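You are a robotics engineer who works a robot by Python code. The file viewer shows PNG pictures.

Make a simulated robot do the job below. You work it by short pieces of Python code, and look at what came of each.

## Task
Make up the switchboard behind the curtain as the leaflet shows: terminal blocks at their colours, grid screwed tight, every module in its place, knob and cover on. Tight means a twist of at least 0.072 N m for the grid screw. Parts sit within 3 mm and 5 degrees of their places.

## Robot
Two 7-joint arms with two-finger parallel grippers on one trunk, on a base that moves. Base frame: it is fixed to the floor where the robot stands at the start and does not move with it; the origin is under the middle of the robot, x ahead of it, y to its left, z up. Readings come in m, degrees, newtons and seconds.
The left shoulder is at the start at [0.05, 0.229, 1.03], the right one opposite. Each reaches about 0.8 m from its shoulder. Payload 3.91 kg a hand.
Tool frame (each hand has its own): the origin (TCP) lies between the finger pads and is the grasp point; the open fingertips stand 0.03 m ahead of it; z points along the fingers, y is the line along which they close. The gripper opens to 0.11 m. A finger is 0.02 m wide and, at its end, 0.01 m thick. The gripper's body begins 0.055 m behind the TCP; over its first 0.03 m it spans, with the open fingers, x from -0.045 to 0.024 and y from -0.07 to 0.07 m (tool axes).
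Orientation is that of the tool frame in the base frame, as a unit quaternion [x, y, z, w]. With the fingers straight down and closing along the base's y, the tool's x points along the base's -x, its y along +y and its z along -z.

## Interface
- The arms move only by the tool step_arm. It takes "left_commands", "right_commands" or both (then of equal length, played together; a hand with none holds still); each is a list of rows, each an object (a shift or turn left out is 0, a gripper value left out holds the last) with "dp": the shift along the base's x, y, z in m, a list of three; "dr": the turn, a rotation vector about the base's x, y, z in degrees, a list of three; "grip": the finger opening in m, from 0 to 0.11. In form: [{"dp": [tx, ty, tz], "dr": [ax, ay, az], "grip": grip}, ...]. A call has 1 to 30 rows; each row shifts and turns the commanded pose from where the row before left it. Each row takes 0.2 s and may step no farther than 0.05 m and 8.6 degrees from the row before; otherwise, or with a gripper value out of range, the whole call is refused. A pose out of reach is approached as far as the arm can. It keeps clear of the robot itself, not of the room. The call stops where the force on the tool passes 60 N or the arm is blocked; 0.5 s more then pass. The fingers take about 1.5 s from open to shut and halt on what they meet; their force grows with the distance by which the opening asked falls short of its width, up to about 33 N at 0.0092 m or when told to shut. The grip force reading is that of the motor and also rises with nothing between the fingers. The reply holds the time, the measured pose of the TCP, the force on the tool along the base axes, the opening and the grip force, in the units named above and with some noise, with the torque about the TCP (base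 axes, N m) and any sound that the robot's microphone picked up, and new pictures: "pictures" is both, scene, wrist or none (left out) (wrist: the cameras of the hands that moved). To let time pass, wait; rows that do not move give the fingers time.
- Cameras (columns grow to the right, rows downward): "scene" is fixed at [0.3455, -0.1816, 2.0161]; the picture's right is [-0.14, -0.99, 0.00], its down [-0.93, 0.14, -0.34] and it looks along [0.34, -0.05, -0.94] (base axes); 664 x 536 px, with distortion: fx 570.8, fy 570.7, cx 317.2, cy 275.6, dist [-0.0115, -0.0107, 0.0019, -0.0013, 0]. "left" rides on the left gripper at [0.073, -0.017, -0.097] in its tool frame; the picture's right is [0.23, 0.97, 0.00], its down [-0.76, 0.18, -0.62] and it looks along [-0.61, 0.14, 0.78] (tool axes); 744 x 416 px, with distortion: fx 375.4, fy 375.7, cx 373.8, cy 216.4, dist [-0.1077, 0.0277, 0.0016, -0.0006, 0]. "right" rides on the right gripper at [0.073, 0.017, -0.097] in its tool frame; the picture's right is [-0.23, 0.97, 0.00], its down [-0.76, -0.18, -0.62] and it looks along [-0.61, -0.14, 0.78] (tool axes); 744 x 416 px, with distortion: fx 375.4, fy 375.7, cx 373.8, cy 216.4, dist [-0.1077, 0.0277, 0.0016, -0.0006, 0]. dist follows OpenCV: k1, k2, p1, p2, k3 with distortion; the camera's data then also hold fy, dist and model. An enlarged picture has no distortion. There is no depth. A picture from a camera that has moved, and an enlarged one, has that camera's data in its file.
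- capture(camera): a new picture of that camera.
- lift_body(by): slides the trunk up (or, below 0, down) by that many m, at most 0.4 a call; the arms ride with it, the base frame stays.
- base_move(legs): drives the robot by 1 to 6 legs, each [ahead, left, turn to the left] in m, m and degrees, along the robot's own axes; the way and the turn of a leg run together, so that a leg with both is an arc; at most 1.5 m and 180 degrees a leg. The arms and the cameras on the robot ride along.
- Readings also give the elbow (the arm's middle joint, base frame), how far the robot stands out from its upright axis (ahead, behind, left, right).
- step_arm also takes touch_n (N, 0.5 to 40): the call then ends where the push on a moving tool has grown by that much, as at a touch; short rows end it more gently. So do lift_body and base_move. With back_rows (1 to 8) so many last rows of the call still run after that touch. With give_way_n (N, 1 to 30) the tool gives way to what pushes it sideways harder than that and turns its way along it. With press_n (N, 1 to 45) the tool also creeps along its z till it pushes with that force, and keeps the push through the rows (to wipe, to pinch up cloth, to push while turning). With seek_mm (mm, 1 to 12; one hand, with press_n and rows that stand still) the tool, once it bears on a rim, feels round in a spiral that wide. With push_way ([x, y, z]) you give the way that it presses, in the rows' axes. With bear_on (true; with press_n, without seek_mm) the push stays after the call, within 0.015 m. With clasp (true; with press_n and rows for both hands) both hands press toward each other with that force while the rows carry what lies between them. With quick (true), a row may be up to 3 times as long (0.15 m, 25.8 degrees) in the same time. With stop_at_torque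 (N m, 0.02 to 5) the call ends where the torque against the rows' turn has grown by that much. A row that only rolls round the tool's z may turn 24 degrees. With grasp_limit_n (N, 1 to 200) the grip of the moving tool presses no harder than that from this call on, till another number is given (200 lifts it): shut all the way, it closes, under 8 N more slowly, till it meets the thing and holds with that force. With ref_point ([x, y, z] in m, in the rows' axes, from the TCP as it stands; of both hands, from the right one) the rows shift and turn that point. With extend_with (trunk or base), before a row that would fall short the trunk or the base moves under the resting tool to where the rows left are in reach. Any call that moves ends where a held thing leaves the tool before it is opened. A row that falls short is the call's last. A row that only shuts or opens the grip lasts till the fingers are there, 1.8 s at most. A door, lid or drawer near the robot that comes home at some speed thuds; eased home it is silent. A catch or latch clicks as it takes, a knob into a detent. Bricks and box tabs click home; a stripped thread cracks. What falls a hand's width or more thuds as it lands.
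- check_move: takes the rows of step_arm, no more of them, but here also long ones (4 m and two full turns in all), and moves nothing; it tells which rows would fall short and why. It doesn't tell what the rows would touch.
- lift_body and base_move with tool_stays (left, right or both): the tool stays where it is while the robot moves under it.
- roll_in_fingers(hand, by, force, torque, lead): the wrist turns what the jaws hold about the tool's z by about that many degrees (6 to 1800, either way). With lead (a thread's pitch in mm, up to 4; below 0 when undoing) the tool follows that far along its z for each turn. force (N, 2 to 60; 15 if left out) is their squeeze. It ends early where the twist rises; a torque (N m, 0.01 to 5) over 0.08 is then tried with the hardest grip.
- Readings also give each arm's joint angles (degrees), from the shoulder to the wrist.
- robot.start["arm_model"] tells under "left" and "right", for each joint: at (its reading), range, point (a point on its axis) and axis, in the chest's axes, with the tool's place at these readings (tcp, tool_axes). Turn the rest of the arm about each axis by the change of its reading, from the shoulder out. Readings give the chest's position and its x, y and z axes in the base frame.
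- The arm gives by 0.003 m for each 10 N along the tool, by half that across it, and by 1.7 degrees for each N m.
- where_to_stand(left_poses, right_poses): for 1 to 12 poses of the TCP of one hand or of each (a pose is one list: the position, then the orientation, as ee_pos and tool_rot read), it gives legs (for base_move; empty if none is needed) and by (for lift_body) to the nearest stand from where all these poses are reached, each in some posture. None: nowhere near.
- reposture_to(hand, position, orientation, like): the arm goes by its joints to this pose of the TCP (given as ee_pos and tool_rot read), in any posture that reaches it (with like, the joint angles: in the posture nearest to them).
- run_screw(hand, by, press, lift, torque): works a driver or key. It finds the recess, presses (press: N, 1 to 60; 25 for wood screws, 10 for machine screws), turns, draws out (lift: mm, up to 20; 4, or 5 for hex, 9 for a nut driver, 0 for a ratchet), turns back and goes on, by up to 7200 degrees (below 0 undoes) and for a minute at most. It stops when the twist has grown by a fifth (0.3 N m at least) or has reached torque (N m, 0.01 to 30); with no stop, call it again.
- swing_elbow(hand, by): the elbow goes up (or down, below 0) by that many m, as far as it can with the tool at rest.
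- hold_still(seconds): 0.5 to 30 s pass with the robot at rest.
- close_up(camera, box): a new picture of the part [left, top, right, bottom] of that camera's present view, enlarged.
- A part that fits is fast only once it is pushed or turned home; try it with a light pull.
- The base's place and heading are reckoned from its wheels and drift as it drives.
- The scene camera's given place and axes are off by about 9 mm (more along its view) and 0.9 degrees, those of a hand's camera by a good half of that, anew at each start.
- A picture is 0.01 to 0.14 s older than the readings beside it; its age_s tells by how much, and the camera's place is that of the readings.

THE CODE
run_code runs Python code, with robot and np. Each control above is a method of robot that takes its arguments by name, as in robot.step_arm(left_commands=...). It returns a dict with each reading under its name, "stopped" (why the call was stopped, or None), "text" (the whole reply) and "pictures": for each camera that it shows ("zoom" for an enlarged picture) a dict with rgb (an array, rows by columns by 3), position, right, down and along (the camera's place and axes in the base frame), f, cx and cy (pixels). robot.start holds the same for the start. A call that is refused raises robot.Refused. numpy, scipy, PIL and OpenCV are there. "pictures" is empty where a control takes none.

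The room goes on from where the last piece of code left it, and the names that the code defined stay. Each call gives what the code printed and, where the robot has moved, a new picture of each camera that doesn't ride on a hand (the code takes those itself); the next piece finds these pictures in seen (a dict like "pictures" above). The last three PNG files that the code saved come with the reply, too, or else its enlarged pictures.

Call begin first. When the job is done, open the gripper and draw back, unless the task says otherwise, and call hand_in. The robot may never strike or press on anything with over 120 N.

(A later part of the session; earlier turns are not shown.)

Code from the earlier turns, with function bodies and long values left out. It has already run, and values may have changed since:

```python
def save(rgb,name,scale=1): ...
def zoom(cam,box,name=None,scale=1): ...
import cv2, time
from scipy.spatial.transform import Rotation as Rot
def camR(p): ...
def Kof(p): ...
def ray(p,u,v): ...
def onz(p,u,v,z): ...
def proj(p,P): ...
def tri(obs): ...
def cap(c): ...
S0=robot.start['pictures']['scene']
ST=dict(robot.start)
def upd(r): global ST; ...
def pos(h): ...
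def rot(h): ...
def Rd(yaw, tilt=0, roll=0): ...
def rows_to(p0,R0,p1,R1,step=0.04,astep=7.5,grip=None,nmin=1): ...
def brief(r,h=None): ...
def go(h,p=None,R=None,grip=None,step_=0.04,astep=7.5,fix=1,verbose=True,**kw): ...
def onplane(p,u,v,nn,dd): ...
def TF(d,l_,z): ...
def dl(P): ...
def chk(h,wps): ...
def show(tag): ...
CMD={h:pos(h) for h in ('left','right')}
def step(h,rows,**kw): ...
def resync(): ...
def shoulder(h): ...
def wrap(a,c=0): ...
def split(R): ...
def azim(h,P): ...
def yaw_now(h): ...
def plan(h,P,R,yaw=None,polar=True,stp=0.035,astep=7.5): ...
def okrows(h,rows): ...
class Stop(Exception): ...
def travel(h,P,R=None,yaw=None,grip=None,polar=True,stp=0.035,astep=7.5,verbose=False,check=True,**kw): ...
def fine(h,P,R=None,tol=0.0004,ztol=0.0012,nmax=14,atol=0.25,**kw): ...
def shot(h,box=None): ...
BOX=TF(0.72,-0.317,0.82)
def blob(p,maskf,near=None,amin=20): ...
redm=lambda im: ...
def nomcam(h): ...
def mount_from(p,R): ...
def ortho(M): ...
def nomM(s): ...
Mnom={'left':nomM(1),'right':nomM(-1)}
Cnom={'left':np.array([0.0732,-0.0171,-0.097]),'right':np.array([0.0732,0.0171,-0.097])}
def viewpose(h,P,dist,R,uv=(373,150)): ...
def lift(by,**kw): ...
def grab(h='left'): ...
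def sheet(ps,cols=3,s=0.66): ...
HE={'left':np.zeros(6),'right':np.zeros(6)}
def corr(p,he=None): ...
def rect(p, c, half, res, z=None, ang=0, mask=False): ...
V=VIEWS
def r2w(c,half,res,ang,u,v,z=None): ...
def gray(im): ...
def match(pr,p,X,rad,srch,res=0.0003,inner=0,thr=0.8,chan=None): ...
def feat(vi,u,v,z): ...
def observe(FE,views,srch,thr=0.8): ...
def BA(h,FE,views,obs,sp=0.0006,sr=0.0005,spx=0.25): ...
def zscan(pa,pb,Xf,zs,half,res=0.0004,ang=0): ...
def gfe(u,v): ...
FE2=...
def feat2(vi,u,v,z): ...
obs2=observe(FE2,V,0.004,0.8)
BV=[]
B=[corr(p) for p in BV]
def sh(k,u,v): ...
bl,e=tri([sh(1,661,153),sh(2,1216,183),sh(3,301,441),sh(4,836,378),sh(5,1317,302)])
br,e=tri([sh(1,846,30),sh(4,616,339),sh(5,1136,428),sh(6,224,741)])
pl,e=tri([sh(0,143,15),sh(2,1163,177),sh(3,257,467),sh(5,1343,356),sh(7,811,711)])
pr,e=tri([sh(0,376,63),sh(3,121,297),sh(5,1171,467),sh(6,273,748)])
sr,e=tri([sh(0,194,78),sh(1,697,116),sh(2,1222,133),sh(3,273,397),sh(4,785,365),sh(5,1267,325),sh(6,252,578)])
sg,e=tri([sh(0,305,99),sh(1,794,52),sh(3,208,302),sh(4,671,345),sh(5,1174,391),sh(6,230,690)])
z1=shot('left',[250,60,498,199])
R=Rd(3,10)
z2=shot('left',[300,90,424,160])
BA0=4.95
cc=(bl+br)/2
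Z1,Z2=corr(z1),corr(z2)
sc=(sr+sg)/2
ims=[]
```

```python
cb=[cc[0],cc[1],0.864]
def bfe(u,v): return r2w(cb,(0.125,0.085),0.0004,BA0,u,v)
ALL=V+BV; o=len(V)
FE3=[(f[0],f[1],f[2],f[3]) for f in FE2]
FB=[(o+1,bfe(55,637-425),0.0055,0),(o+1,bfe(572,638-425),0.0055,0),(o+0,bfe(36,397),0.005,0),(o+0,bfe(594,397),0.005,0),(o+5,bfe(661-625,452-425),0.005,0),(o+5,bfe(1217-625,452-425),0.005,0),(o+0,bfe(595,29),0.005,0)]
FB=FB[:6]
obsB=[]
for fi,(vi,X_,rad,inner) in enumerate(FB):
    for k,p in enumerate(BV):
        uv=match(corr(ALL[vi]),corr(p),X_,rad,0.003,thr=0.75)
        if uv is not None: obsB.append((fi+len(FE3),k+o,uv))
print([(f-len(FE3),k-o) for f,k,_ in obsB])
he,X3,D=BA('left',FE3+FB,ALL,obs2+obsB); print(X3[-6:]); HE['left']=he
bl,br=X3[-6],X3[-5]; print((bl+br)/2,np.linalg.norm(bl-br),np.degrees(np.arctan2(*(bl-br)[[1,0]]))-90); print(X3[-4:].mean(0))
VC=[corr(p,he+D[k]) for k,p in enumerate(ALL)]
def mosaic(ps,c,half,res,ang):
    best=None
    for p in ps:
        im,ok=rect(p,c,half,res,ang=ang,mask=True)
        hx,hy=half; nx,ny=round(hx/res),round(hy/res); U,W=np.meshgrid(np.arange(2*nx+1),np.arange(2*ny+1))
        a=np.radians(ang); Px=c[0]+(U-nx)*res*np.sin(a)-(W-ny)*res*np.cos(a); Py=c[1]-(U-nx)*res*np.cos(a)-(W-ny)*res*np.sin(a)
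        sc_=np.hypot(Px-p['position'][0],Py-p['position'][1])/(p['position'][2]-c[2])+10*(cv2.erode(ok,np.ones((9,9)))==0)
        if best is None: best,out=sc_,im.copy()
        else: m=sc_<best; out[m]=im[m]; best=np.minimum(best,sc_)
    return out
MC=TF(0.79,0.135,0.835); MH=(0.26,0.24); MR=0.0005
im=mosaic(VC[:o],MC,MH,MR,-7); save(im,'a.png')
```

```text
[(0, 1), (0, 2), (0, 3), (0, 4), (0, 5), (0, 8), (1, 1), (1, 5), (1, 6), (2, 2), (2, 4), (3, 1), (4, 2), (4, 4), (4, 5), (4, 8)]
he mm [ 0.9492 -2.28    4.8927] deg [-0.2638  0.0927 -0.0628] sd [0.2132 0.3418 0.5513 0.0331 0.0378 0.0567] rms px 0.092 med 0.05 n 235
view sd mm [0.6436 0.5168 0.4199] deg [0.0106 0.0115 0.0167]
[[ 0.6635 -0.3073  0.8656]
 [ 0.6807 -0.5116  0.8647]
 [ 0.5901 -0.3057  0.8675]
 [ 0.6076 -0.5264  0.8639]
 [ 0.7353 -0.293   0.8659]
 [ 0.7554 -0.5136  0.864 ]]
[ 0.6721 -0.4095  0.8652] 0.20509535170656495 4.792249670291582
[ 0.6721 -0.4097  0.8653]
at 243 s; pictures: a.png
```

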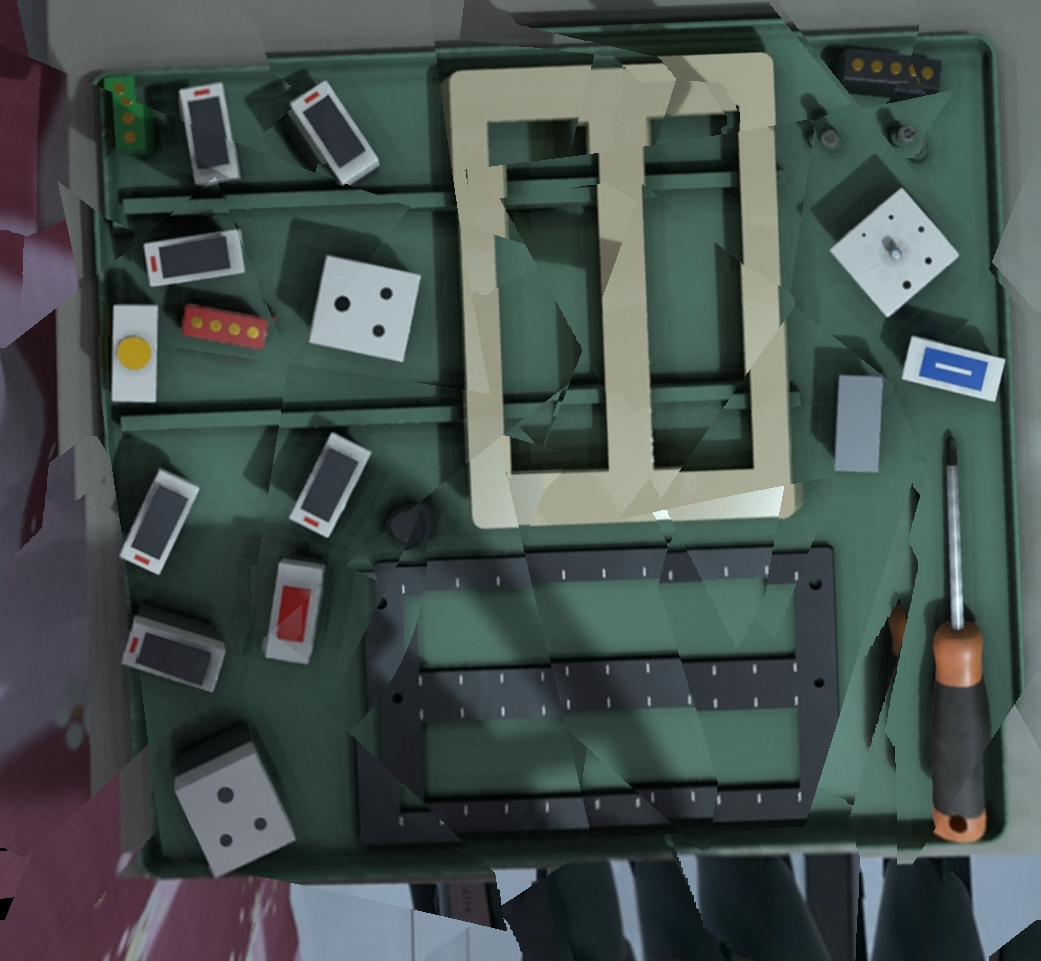

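```python
BC=np.array([0.6721,-0.4095,0.865]); BANG=4.9
travel('left',TF(0.70,-0.30,1.05),Rd(-50),yaw=-50)
travel('left',TF(0.66,-0.42,1.15),Rd(-70,75),yaw=-70,grip=0.03); step('left',[{}]*5)
uv=proj(S0,pos('left')-rot('left').apply([0,0,0.02]))[0]; print(uv)
z=zoom('scene',[uv[0]-55,uv[1]-45,uv[0]+55,uv[1]+45],'a.png',1.5); print(z['f'],np.dot(pos('left')-z['position'],z['along']),ST['left_finger_gap'])
p=shot('left'); save(p['rgb'],'b.png',1.5)
```

```text
[478.0359 287.8692]
3390.5 0.9202865099999997 0.0308
at 249 s; pictures: scene, a.png, b.png
```

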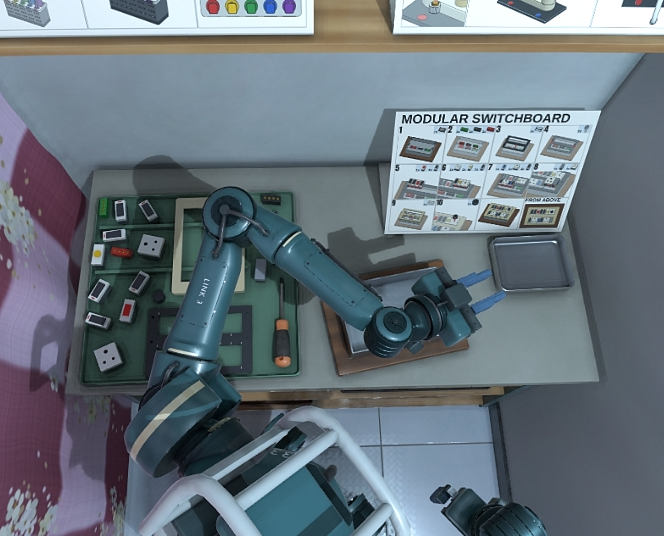

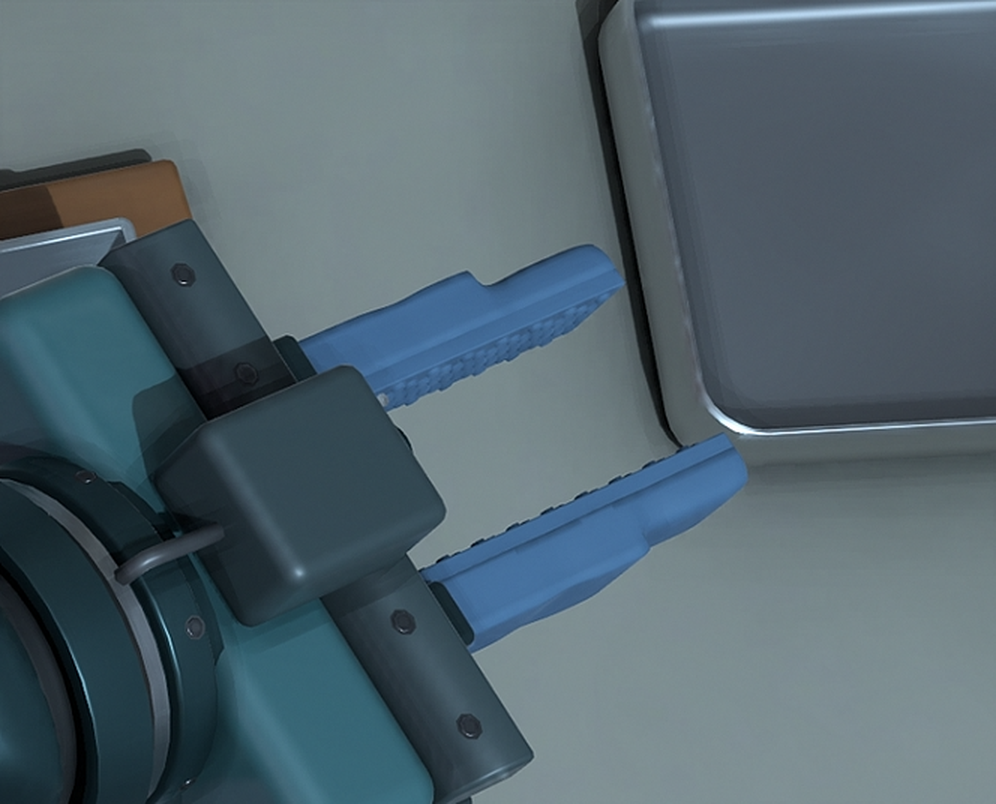

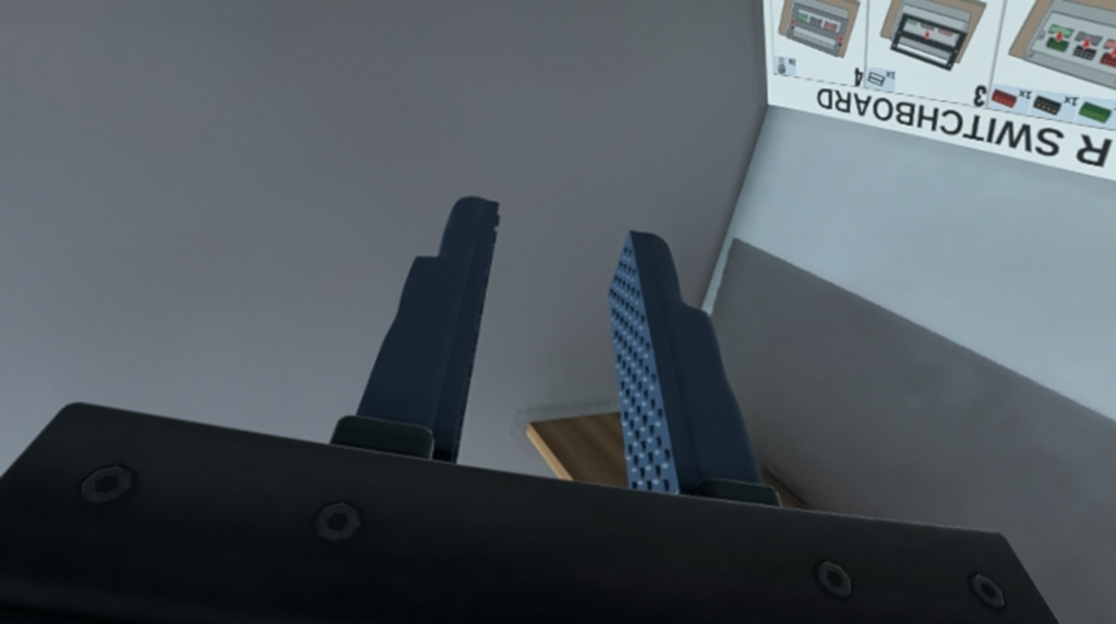

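```python
def m2w(u,v): return r2w(MC,MH,MR,-7,u,v)
def settle(h): step(h,[{'dp':[0,0,0.0004]},{'dp':[0,0,-0.0004]},{}])
def zshot(h,P,halfw=0.04):
    # enlarged picture around world point P
    Rt=rot(h); pc=dict(position=pos(h)+Rt.apply(Cnom[h]),hand=h,f=375.4,fy=375.7,cx=373.8,cy=216.4,dist=[-0.1077,0.0277,0.0016,-0.0006,0])
    M=Rt.as_matrix()@Mnom[h]; pc['right'],pc['down'],pc['along']=M.T; pc=corr(pc)
    u,v=proj(pc,P)[0]; dist=np.dot(np.array(P)-pc['position'],pc['along']); hv=np.clip(375*halfw/dist,35,207); hu=hv*744/416
    u=np.clip(u,hu,744-hu); v=np.clip(v,hv,416-hv)
    return corr(shot(h,[round(u-hu),round(v-hv),round(u+hu),round(v+hv)]))
travel('left',TF(0.70,-0.30,1.05),Rd(0),yaw=0,grip=0.06)
RB=m2w(225,326); RB[2]=0.822; print(RB)
ps=[]
for yaw,tilt in [(164,0),(74,-15),(74,0)]:
    R=Rd(yaw,tilt); travel('left',viewpose('left',RB,0.21,R,uv=(373,110)),R,yaw=yaw); settle('left'); print(dl(pos('left')))
    ps.append(zshot('left',RB,0.04))
save(np.hstack([rect(p,RB,0.04,0.0002,ang=-16) for p in ps]),'a.png')
```

```text
[0.895  0.1747 0.822 ]
[0.8738 0.2818 0.9174]
[0.8708 0.3032 0.9151]
[0.8667 0.277  0.9169]
at 263 s; pictures: scene, a.png
```

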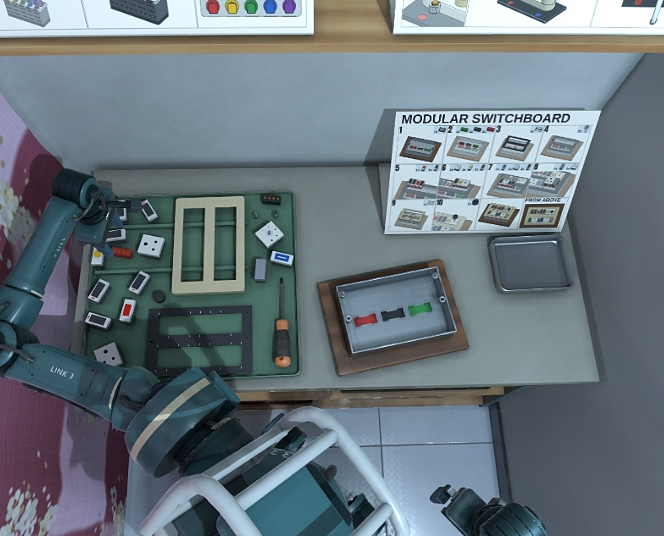

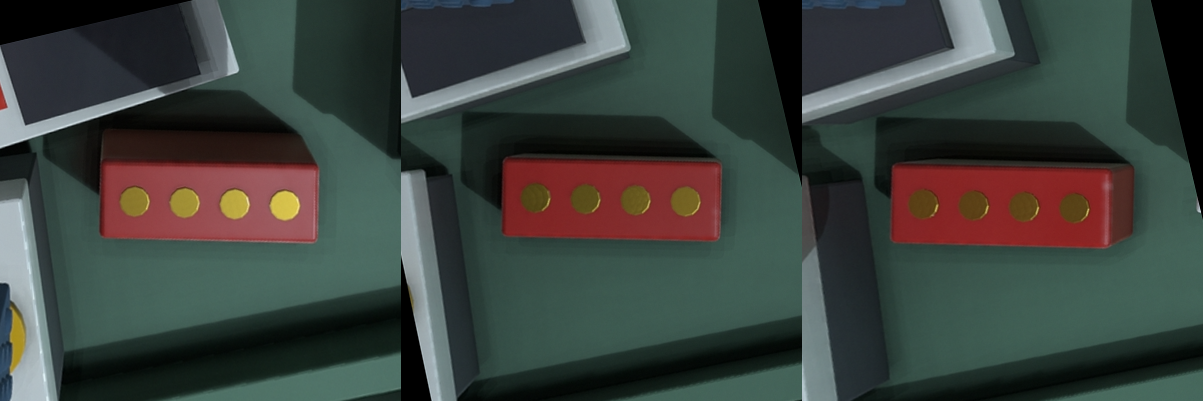

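```python
def shot(h,box=None):
    p=zoom(h,box) if box is not None else cap(h)
    p=dict(p); p['tcp']=pos(h); p['hand']=h; p['gap']=ST[h+'_finger_gap']; p['rawpos']=np.array(p['position'])
    Rt=ortho(camR(p))@Mnom[h].T; p['Rt']=Rot.from_matrix(Rt)
    p['position']=(p['rawpos']+pos(h)+Rt@Cnom[h])/2; p['tcpm']=p['position']-Rt@Cnom[h]; p['tcpc']=p['rawpos']-Rt@Cnom[h]
    return p
def dots(p,c,ang,half=(0.032,0.014),res=0.0001,show=False):
    # block's long axis lies along the picture's x when ang = its heading+90
    im=rect(p,c,half,res,ang=ang).astype(float); im=cv2.GaussianBlur(im,(0,0),1.5)
    R_,G_,B_=im[...,0],im[...,1],im[...,2]
    m=((G_>1.45*B_+4)&(R_>0.85*G_)&(G_>0.5*R_)&(R_>25)).astype(np.uint8); m=cv2.morphologyEx(m,cv2.MORPH_OPEN,np.ones((7,7)))
    nl,lab,st,cen=cv2.connectedComponentsWithStats(m)
    cs=sorted([tuple(cen[i]) for i in range(1,nl) if 1700<st[i,4]<4200])
    P=np.array([r2w(c,half,res,ang,*x) for x in cs])
    if show: return P,im,m
    return P
Ps=[dots(p,RB,-16) for p in ps]
for P in Ps: print(len(P),P.mean(0),np.linalg.norm(P[0]-P[-1]),np.degrees(np.arctan2(*(P[0]-P[-1])[[1,0]])))
print(tri([(p,*proj(p,P.mean(0))[0]) for p,P in zip(ps,Ps)]))
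for k in range(4):
    step('left',[{'dp':[0,0,0.001*(1 if k%2 else -1)]}]*2+[{}]); p=zshot('left',RB,0.04); P=dots(p,RB,-16); print(P.mean(0),p['tcpc']-p['tcp'],CMD['left']-p['tcpm'])
```

```text
4 [0.8939 0.1731 0.822 ] 0.03001601813594851 72.56402534690548
4 [0.8946 0.1729 0.822 ] 0.029993985461465714 72.59347835588353
4 [0.894  0.1757 0.822 ] 0.0302481718576443 72.5203581472066
(array([0.8946, 0.1732, 0.8253]), [0.0007, 0.0008, 0.0012])
[0.8941 0.1736 0.822 ] [-0.0008  0.0002  0.0004] [-0.0005 -0.0006  0.0027]
[0.8929 0.1734 0.822 ] [0.0014 0.0013 0.0001] [ 0.0015 -0.0003  0.0023]
[0.8938 0.1743 0.822 ] [ 0.0007  0.0007 -0.0001] [-0.0002 -0.0008  0.0021]
[0.8936 0.1745 0.822 ] [-0.0017  0.0002  0.0001] [ 0.0002 -0.0011  0.0023]
at 266 s; pictures: scene, 402_zoom.png, 404_zoom.png, 406_zoom.png
```

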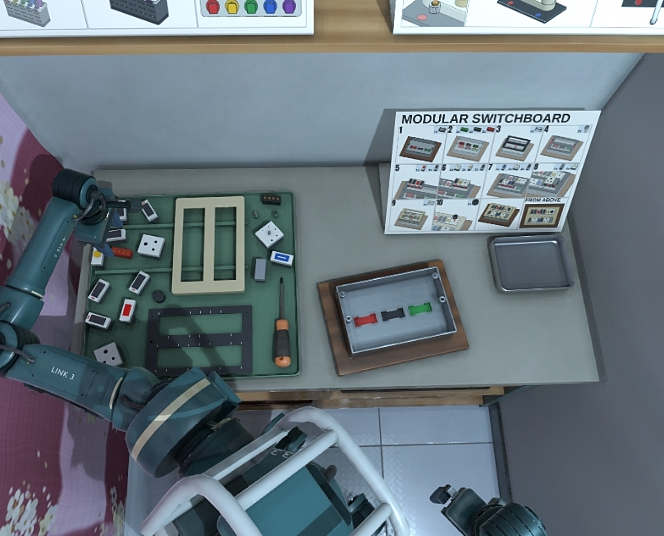

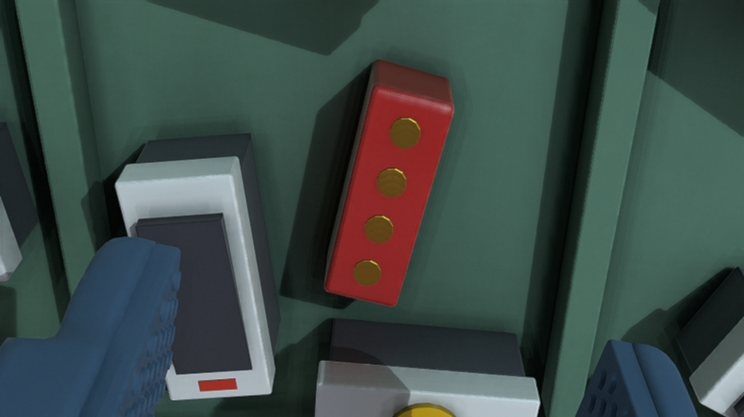

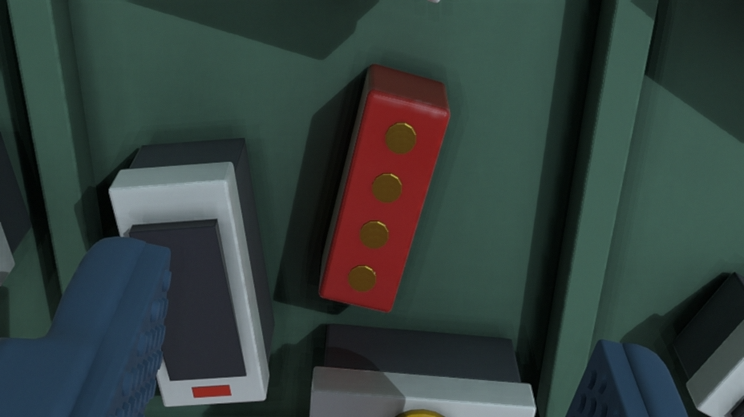

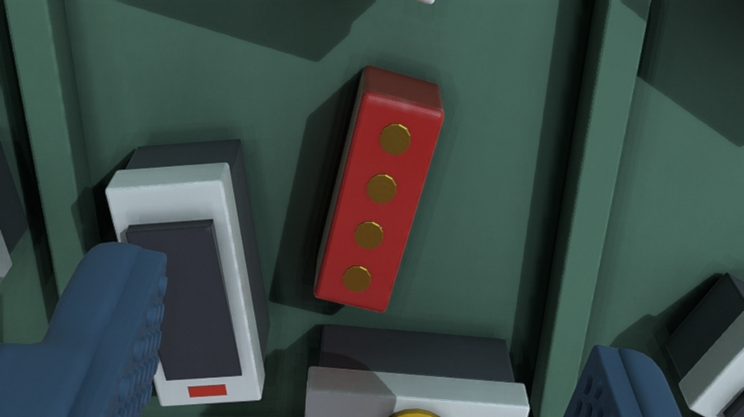

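```python
def tiny(): save(np.zeros((8,8,3)),'a.png')
def camrot(h):
    p=shot(h); return p
def align(h,P,R,n=5,dz=0.0007):
    # converge on P,R, averaging the noisy readings
    P=np.array(P,float); es=[]
    for i in range(n):
        p=shot(h)
        dr=(R*p['Rt'].inv()).as_rotvec(degrees=True)
        if np.linalg.norm(dr)<0.12: dr*=0
        if i>0: CMD[h]=CMD[h]+(p['tcpm']-CMD[h])*(0.6 if i==1 else 0.35)
        d=P-CMD[h]; N=int(max(1,np.ceil(np.linalg.norm(d)/0.005),np.ceil(np.linalg.norm(dr)/3)))
        r=step(h,[{'dp':(d/N).tolist(),'dr':(dr*0.8/N).tolist()}]*N+[{'dp':[0,0,dz]},{'dp':[0,0,-dz]}])
        if r['stopped']: raise Stop(r['stopped'])
        es.append((pos(h)-P)*1000)
    p=shot(h); return (p['tcpm']-P)*1000,(R*p['Rt'].inv()).as_rotvec(degrees=True)
def setgrip(h,g,**kw):
    r=step(h,[{'grip':float(g)}],**kw); r2=step(h,[{},{}]); return r
def down(h,z,touch=4,v=0.003,verbose=True,**kw):
    d=z-CMD[h][2]; N=int(max(1,np.ceil(abs(d)/v)))
    r=step(h,[{'dp':[0,0,d/N]}]*N,touch_n=touch,**kw)
    if verbose or r['stopped']: print(brief(r,h))
    return r
def up(h,z,v=0.01):
    d=z-CMD[h][2]; N=int(max(1,np.ceil(abs(d)/v)))
    r=step(h,[{'dp':[0,0,d/N]}]*N)
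    if r['stopped']: print(brief(r,h)); raise Stop(r['stopped'])
    return r
RB=np.array([0.8939,0.1736,0.823]); R=Rd(72.55)
travel('left',[RB[0],RB[1],0.89],R,yaw=72,grip=0.022); setgrip('left',0.022)
print(align('left',[RB[0],RB[1],0.875],R),ST['left_finger_gap'])
p=zshot('left',RB,0.035); save(p['rgb'],'a.png',1.3)
```

```text
(array([-0.0148,  0.1405, -0.3608]), array([0.0288, 0.1557, 0.2822])) 0.0218
at 273 s; pictures: scene, a.png
```

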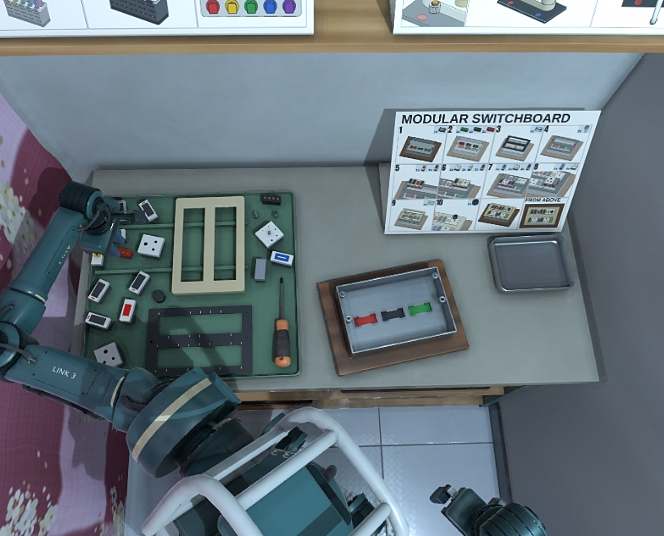

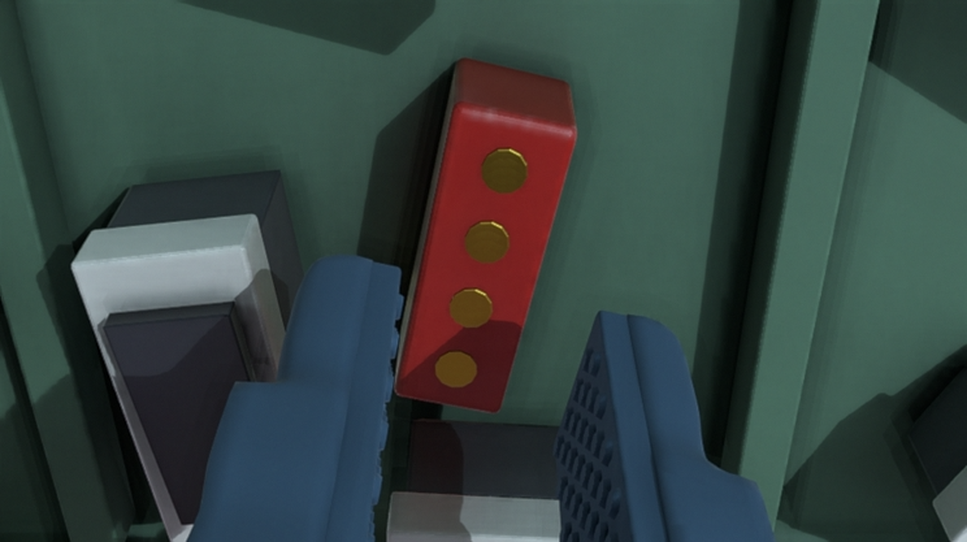

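```python
def t2w(p,Pt): return p['tcpm']+p['Rt'].apply(np.array(Pt,float))
def poly(im,p,pts,col=(255,255,0),closed=True,s=1):
    uv=(proj(p,pts)+0.5)*s-0.5; cv2.polylines(im,[np.round(uv*16).astype(np.int32)],closed,col,1,cv2.LINE_AA,4)
def big(p,s=1.5,gain=1): return np.ascontiguousarray(np.clip(cv2.resize(np.asarray(p['rgb']),None,fx=s,fy=s,interpolation=cv2.INTER_CUBIC).astype(float)*gain,0,255).astype(np.uint8))
def footprint(im,p,z=None,s=1.5,th=0.01,col=(255,255,0)):
    g=p['gap']/2
    for sg_ in (1,-1):
        P=t2w(p,[[0.01,sg_*g,0.03],[0.01,sg_*(g+th),0.03],[-0.01,sg_*(g+th),0.03],[-0.01,sg_*g,0.03]])
        if z is not None: P[:,2]=z
        poly(im,p,P,col,s=s)
im=big(p); footprint(im,p); footprint(im,p,0.835,col=(0,255,255)); save(im,'a.png')
```

```text
at 273 s; pictures: a.png
```

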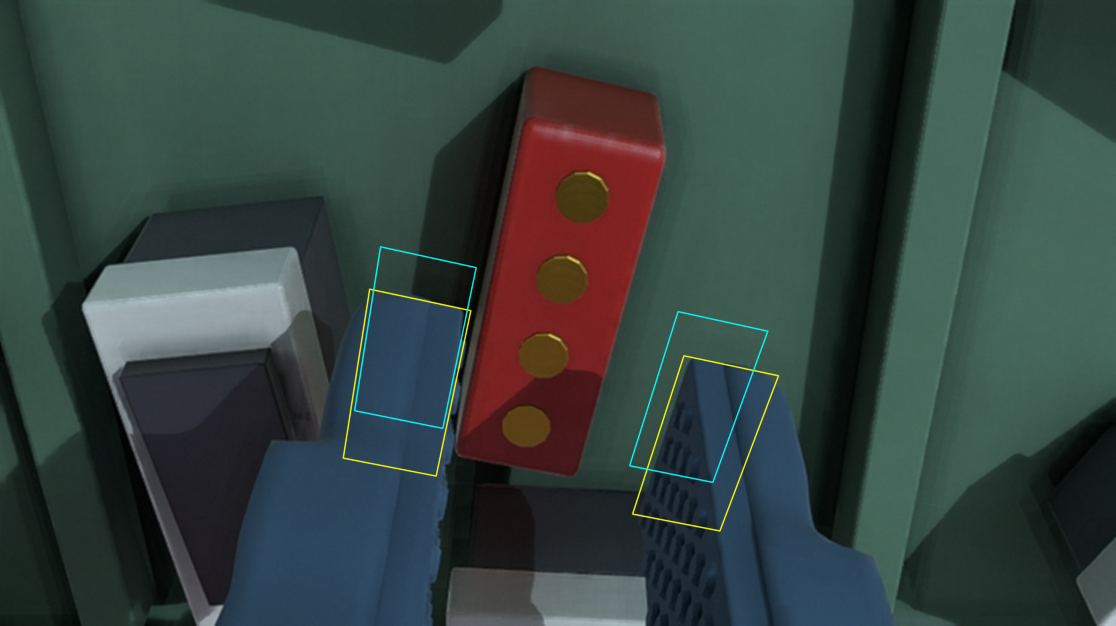

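```python
r=down('left',0.843)
if not r['stopped']:
    r=setgrip('left',0.0,grasp_limit_n=25); print(brief(r,'left'))
    p=zshot('left',RB,0.03); P=dots(p,RB,72.55-90); print(P.mean(0),len(P),np.linalg.norm(P[0]-P[-1]),p['tcpm'],p['Rt'].inv().apply(P-p['tcpm'])*1000)
    up('left',0.90); settle('left'); print(brief({}, 'left'))
    c=pos('left')+[0,0,-0.02]; p=zshot('left',c,0.03); c=p['tcpm']+[0,0,-0.02]; P=dots(p,c,72.55-90); print(len(P),np.linalg.norm(P[0]-P[-1]),p['Rt'].inv().apply(P-p['tcpm'])*1000)
    save(p['rgb'],'a.png',1.3)
```

```text
l: p=[0.8944 0.174  0.8423] F=[0.3, -1.8, 0.1] T=[0.0, 0.02, -0.01] gap=0.0218 gf=0.1 t=275.4 stopped=None {"left joints allow a turn about the tool's z of": [90.0, -250.0]}
l: p=[0.893  0.1737 0.8423] F=[-0.1, 0.1, -0.2] T=[0.01, 0.0, 0.04] gap=0.0152 gf=21.8 t=276.7 stopped=None {'left_mean force': [0.16, 0.02, -0.26], 'right_mean force': [0.18, -0.15, 0.09], "left joints allow a turn about the tool's z of": [90.0, -250.0]}
[0.8928 0.1734 0.823 ] 4 0.029912418534328467 [0.8928 0.1739 0.842 ] [[-14.4342  -0.1131  19.0127]
 [ -4.4898  -0.1124  19.0107]
 [  5.4816  -0.1205  19.0086]
 [ 15.4782  -0.1303  19.0066]]
l: p=[0.8924 0.1738 0.9013] F=[-0.2, -0.7, 0.1] T=[0.01, -0.02, 0.02] gap=0.0148 gf=21.6 t=279.0 stopped=None 
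5 0.029852647288577897 [[-14.2499  -0.1225  20.0061]
 [-13.5886   8.3552  19.999 ]
 [ -4.2934  -0.1331  20.0019]
 [  5.6675  -0.136   19.9977]
 [ 15.6027  -0.1635  19.9936]]
at 279 s; pictures: scene, a.png
```

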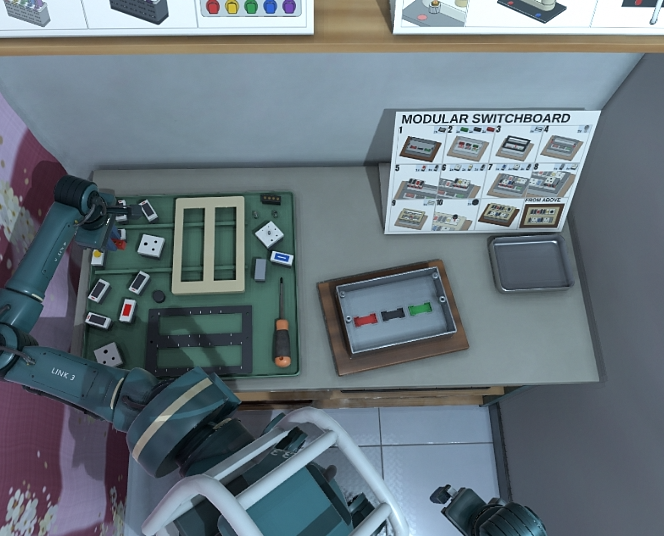

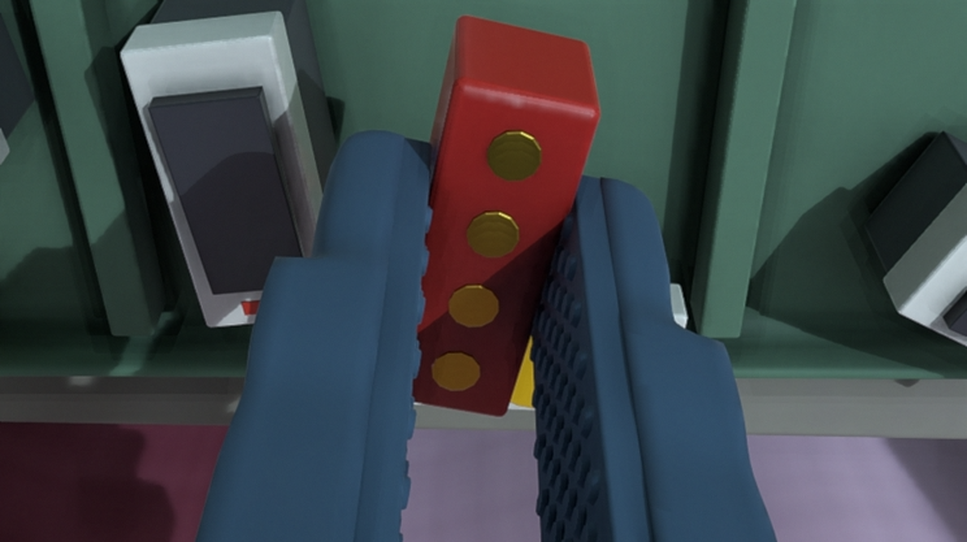

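```python
def BX(u,v,z):  # box frame: u to the right along the rows, v away from the robot
    a=np.radians(BANG); return np.array([BC[0]+u*np.sin(a)+v*np.cos(a),BC[1]-u*np.cos(a)+v*np.sin(a),z])
def toBX(P):
    a=np.radians(BANG); d=np.array(P)-BC; return np.stack([d[...,0]*np.sin(a)-d[...,1]*np.cos(a),d[...,0]*np.cos(a)+d[...,1]*np.sin(a),np.array(P)[...,2]],-1)
def brect(u,v,w,h_,z): return np.array([BX(u-w/2,v-h_/2,z),BX(u+w/2,v-h_/2,z),BX(u+w/2,v+h_/2,z),BX(u-w/2,v+h_/2,z)])
up('left',0.96,v=0.03)
R=Rd(BANG+90); held=np.array([0.0003,-0.00013,0.0206])
T=BX(-0.062,0,0.0)-R.apply(held*[1,1,0]); 
travel('left',T+[0,0,0.96],R,yaw=95)
travel('left',T+[0,0,0.90],R,yaw=95,stp=0.015)
print(align('left',T+[0,0,0.878],R))
p=zshot('left',BX(-0.04,0,0.822),0.045)
im=big(p)
for u in (-0.062,0,0.062):
    poly(im,p,brect(u,0,0.0496,0.0216,0.822),s=1.5); poly(im,p,brect(u,0,0.0456,0.0176,0.817),(0,255,255),s=1.5)
save(im,'a.png')
save(np.vstack([rect(p,BX(-0.03,0,z),(0.06,0.017),0.0001,ang=BANG) for z in (0.817,0.822)]),'b.png')
```

```text
(array([-0.2336, -0.2031, -0.209 ]), array([ 0.2149, -0.1211,  0.0209]))
at 291 s; pictures: scene, a.png, b.png
```

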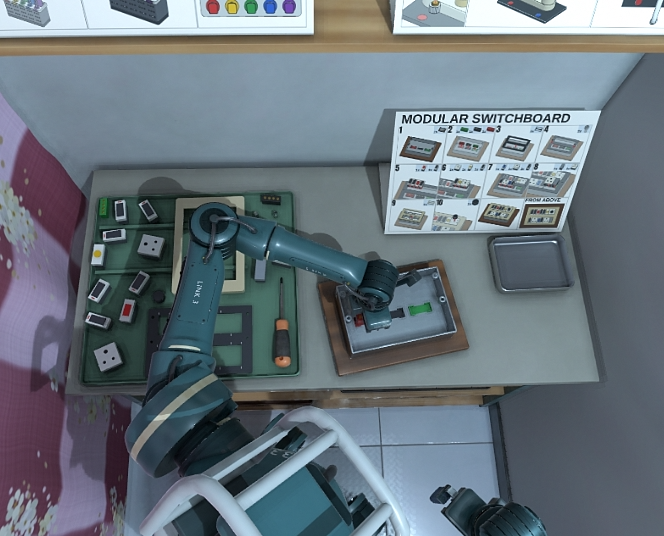

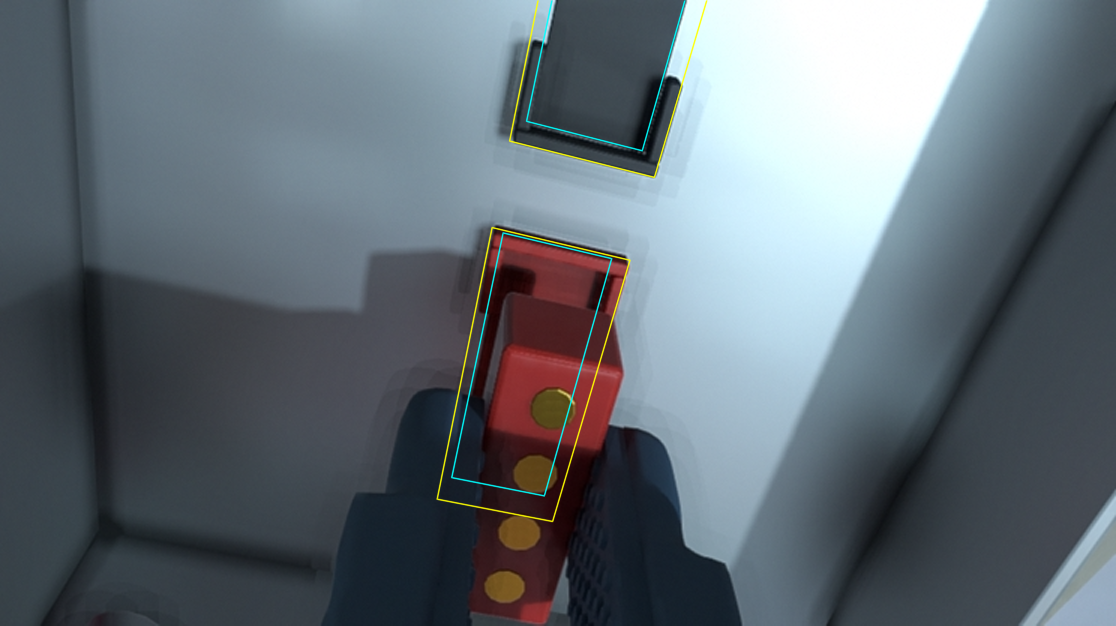

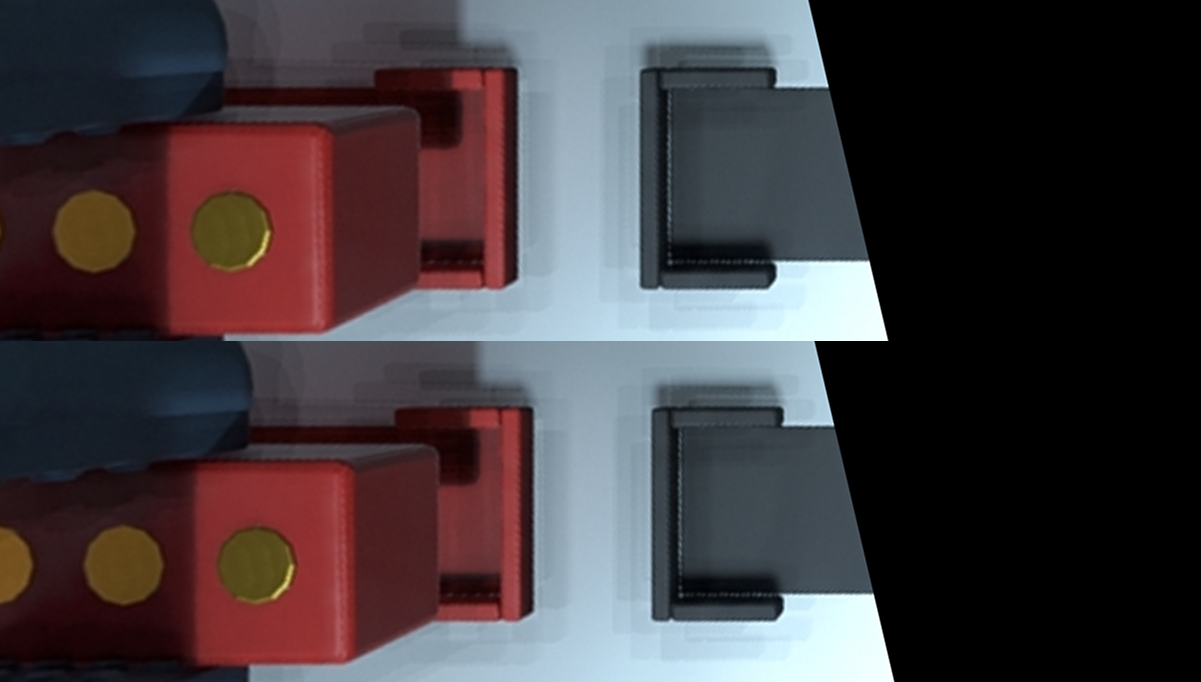

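```python
T=BX(-0.0625,-0.0002,0.0)-R.apply(held*[1,1,0]); 
print(align('left',T+[0,0,0.866],R,n=3))
r=down('left',0.853,touch=4,v=0.001)
print(toBX(pos('left')))
p=zshot('left',BX(-0.055,0,0.825),0.03); save(p['rgb'],'a.png',1.3); print(toBX(p['tcpm']))
```

```text
(array([ 1.1411, -1.0994,  0.3227]), array([0.1769, 0.0848, 0.0341]))
l: p=[ 0.6678 -0.3499  0.8603] F=[0.2, -2.6, -0.5] T=[-0.05, 0.04, -0.03] gap=0.0148 gf=21.8 t=296.3 stopped=stopped in row 10 (left hand): the force on the tool changed by as much as was asked; the commanded pose now lies on the row's line, as far along as the tool got {"left joints allow a turn about the tool's z of": [200.0, -140.0], 'heard': 'snap', 'stopped in row 10 (left hand)': "the force on the tool changed by as much as was asked; the commanded pose now lies on the row's line, as far along as the tool got"}
[-0.0597  0.0008  0.8603]
[-0.061   0.0011  0.8601]
at 296 s; pictures: scene, a.png
```

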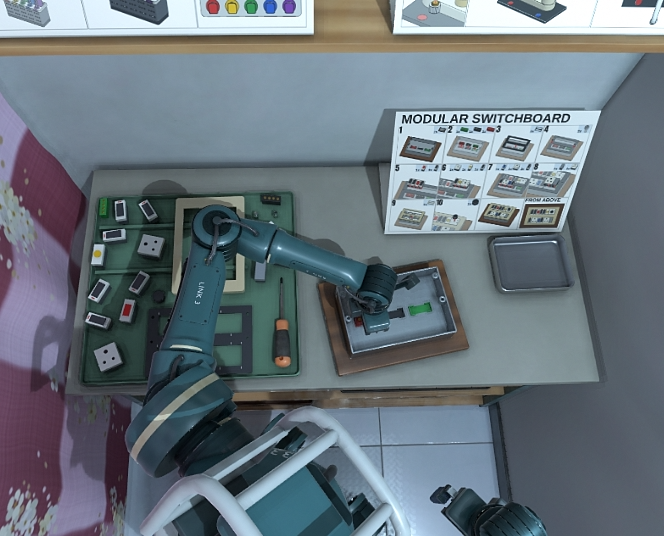

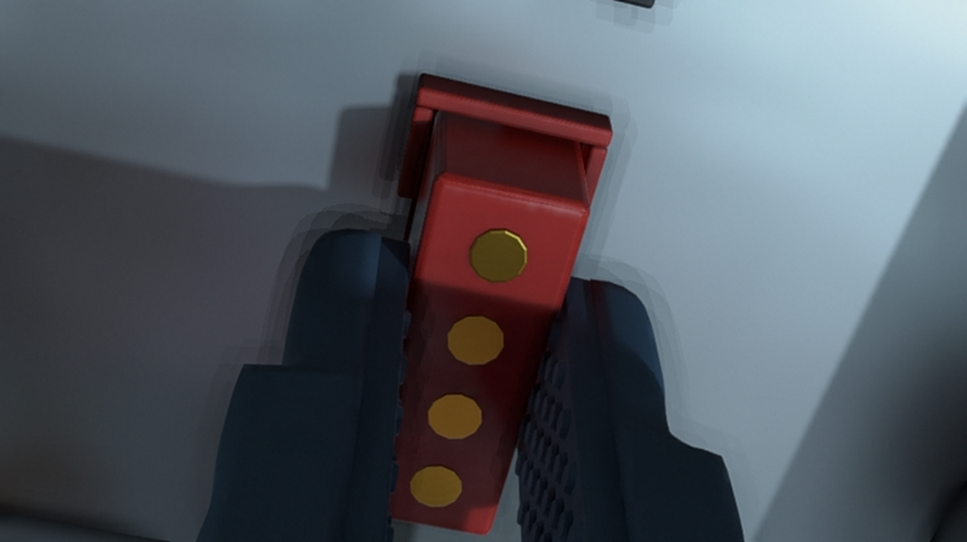

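```python
def dotpose(p,c,ang):
    P=dots(p,c,ang); 
    if len(P)>4:
        a=np.radians(ang); v=P@np.array([np.cos(a),np.sin(a),0]); P=P[np.sort(np.argsort(abs(v-np.median(v)))[:4])]
    if len(P)<4: return None,None
    s=0.030/np.linalg.norm(P[0]-P[-1]); P=p['position']+(P-p['position'])*s
    return P.mean(0),np.degrees(np.arctan2(*(P[0]-P[-1])[[1,0]]))
c,a_=dotpose(p,BX(-0.062,0,0.838),BANG); print(toBX(c),a_,p['Rt'].inv().apply(c-p['tcpm'])*1000)
r=down('left',CMD['left'][2]-0.005,touch=10,v=0.001)
p=zshot('left',BX(-0.055,0,0.825),0.03); c,a_=dotpose(p,BX(-0.062,0,0.838),BANG); print(toBX(c),a_,p['Rt'].inv().apply(c-p['tcpm'])*1000)
save(p['rgb'],'a.png',1.0)
```

```text
[-0.0608  0.0012  0.8391] 94.60317414586733 [ 0.0408 -0.0386 20.9788]
l: p=[ 0.6677 -0.3498  0.8603] F=[0.5, -3.4, -0.3] T=[-0.06, 0.01, 0.01] gap=0.0148 gf=21.7 t=298.1 stopped=stopped in row 6 (left hand): the force on the tool changed by as much as was asked; the commanded pose now lies on the row's line, as far along as the tool got {"left joints allow a turn about the tool's z of": [200.0, -140.0], 'stopped in row 6 (left hand)': "the force on the tool changed by as much as was asked; the commanded pose now lies on the row's line, as far along as the tool got"}
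[-0.0609  0.0006  0.8387] 94.71894847024626 [ 0.132  -0.0459 20.8517]
at 298 s; pictures: scene, a.png
```

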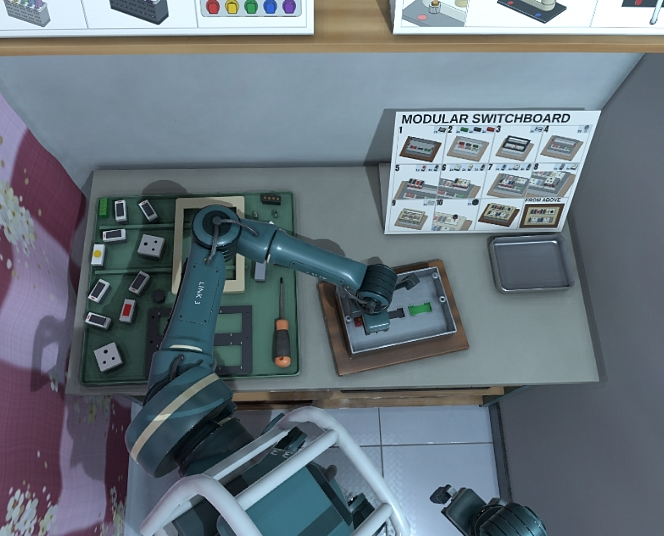

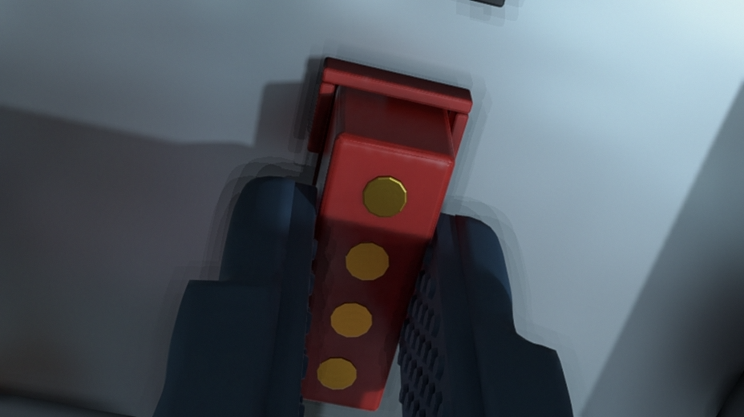

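```python
def pull(h,f=4,d=0.004):
    z0=pos(h)[2]; r=step(h,[{'dp':[0,0,0.001]}]*int(d*1000),touch_n=f); print('pull',r['stopped'] is not None,round((pos(h)[2]-z0)*1000,1),ST[h+'_contact_force'],r.get('heard')); return r
pull('left')
setgrip('left',0.024); up('left',0.91)
R=Rd(20,15); travel('left',viewpose('left',BX(-0.04,0,0.83),0.23,R,uv=(373,110)),R,yaw=20,grip=0.06); settle('left'); print(pos('left'))
p=zshot('left',BX(-0.045,0,0.826),0.025); save(p['rgb'],'a.png',1.4)
c,a_=dotpose(p,BX(-0.062,0,0.838),BANG); print(toBX(c),a_)
```

```text
pull True 0.0 [0.3, -1.2, -0.5] pop
[ 0.6274 -0.3849  0.937 ]
[-0.0629 -0.0002  0.8386] 94.851311771464
at 305 s; pictures: scene, a.png
```

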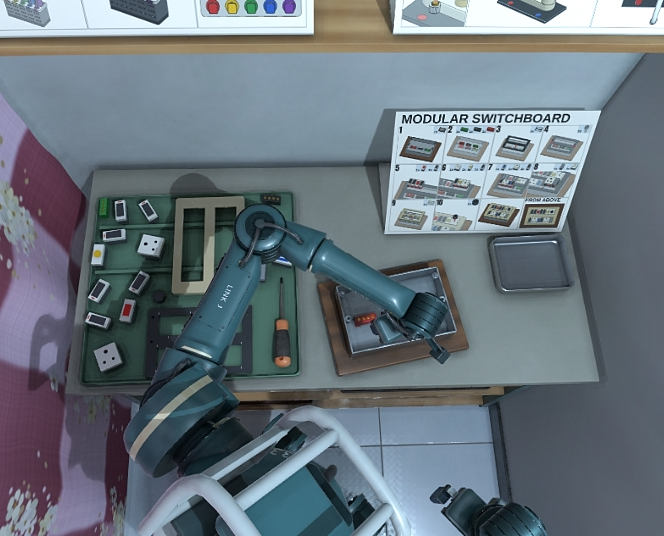

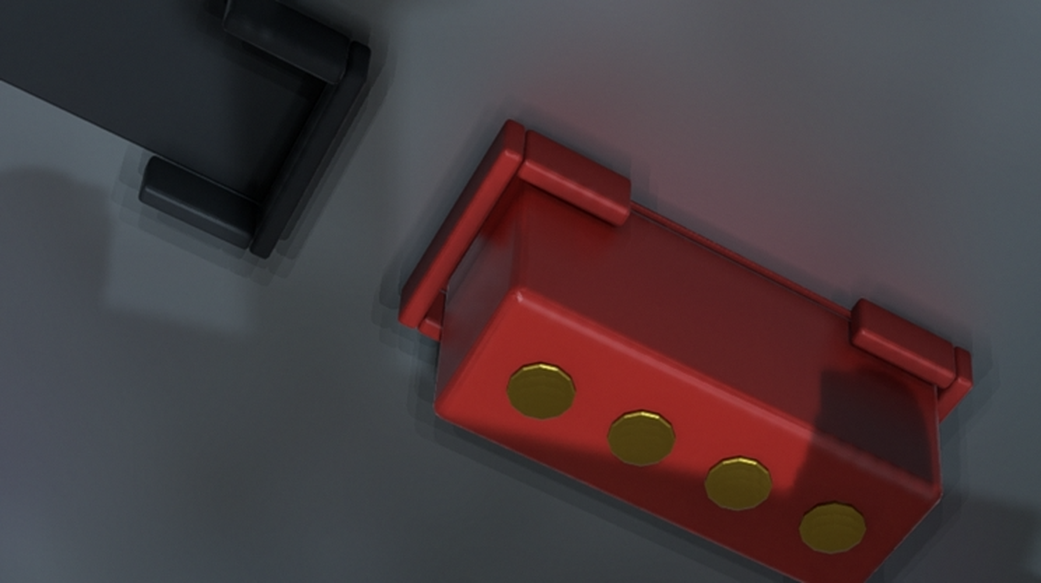

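```python
SOUNDS=[]
def upd(r):
    global ST
    for k,v in r.items():
        if k!='pictures': ST[k]=v
    if r.get('heard'): SOUNDS.append((r.get('time_s'),r['heard'])); print('  HEARD',r['heard'],'t',r.get('time_s'))
    return r
def brief(r,h=None):
    s=''
    for h in ([h] if h else ['left','right']):
        s+=f"{h[0]}: p={np.array(ST[h+'_ee_pos'])} F={ST[h+'_contact_force']} T={ST[h+'_wrist_torque']} gap={ST[h+'_finger_gap']} gf={ST[h+'_gripper_force']} "
    known=set(robot.start.keys())
    ex={k:v for k,v in r.items() if k not in known and not k.startswith('stopped') and 'joints allow' not in k and 'mean force' not in k and k!='heard'}
    st=r.get('stopped'); 
    return s+f"t={ST['time_s']} stop={st[:75] if st else None} {ex if ex else ''}"
R=Rd(BANG+90)
travel('left',BX(-0.062,0,0.92),R,yaw=95,grip=0.0); setgrip('left',0.0)
travel('left',BX(-0.062,0,0.88),R,yaw=95,stp=0.015); print(align('left',BX(-0.062,0,0.876),R,n=3))
r=down('left',0.862,touch=9,v=0.001)
up('left',0.90)
p=zshot('left',BX(-0.055,0,0.83),0.03); save(p['rgb'],'a.png',1.0)
```

```text
(array([-1.3626,  0.6126,  0.4178]), array([ 0.1355, -0.0109,  0.0734]))
  HEARD snap t 315.1
l: p=[ 0.6669 -0.3485  0.8687] F=[0.0, 0.6, -0.5] T=[0.01, -0.05, 0.0] gap=0.0001 gf=15.5 t=315.1 stop=stopped in row 15 (left hand): the force on the tool changed by as much as
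at 316 s; pictures: scene, a.png
```

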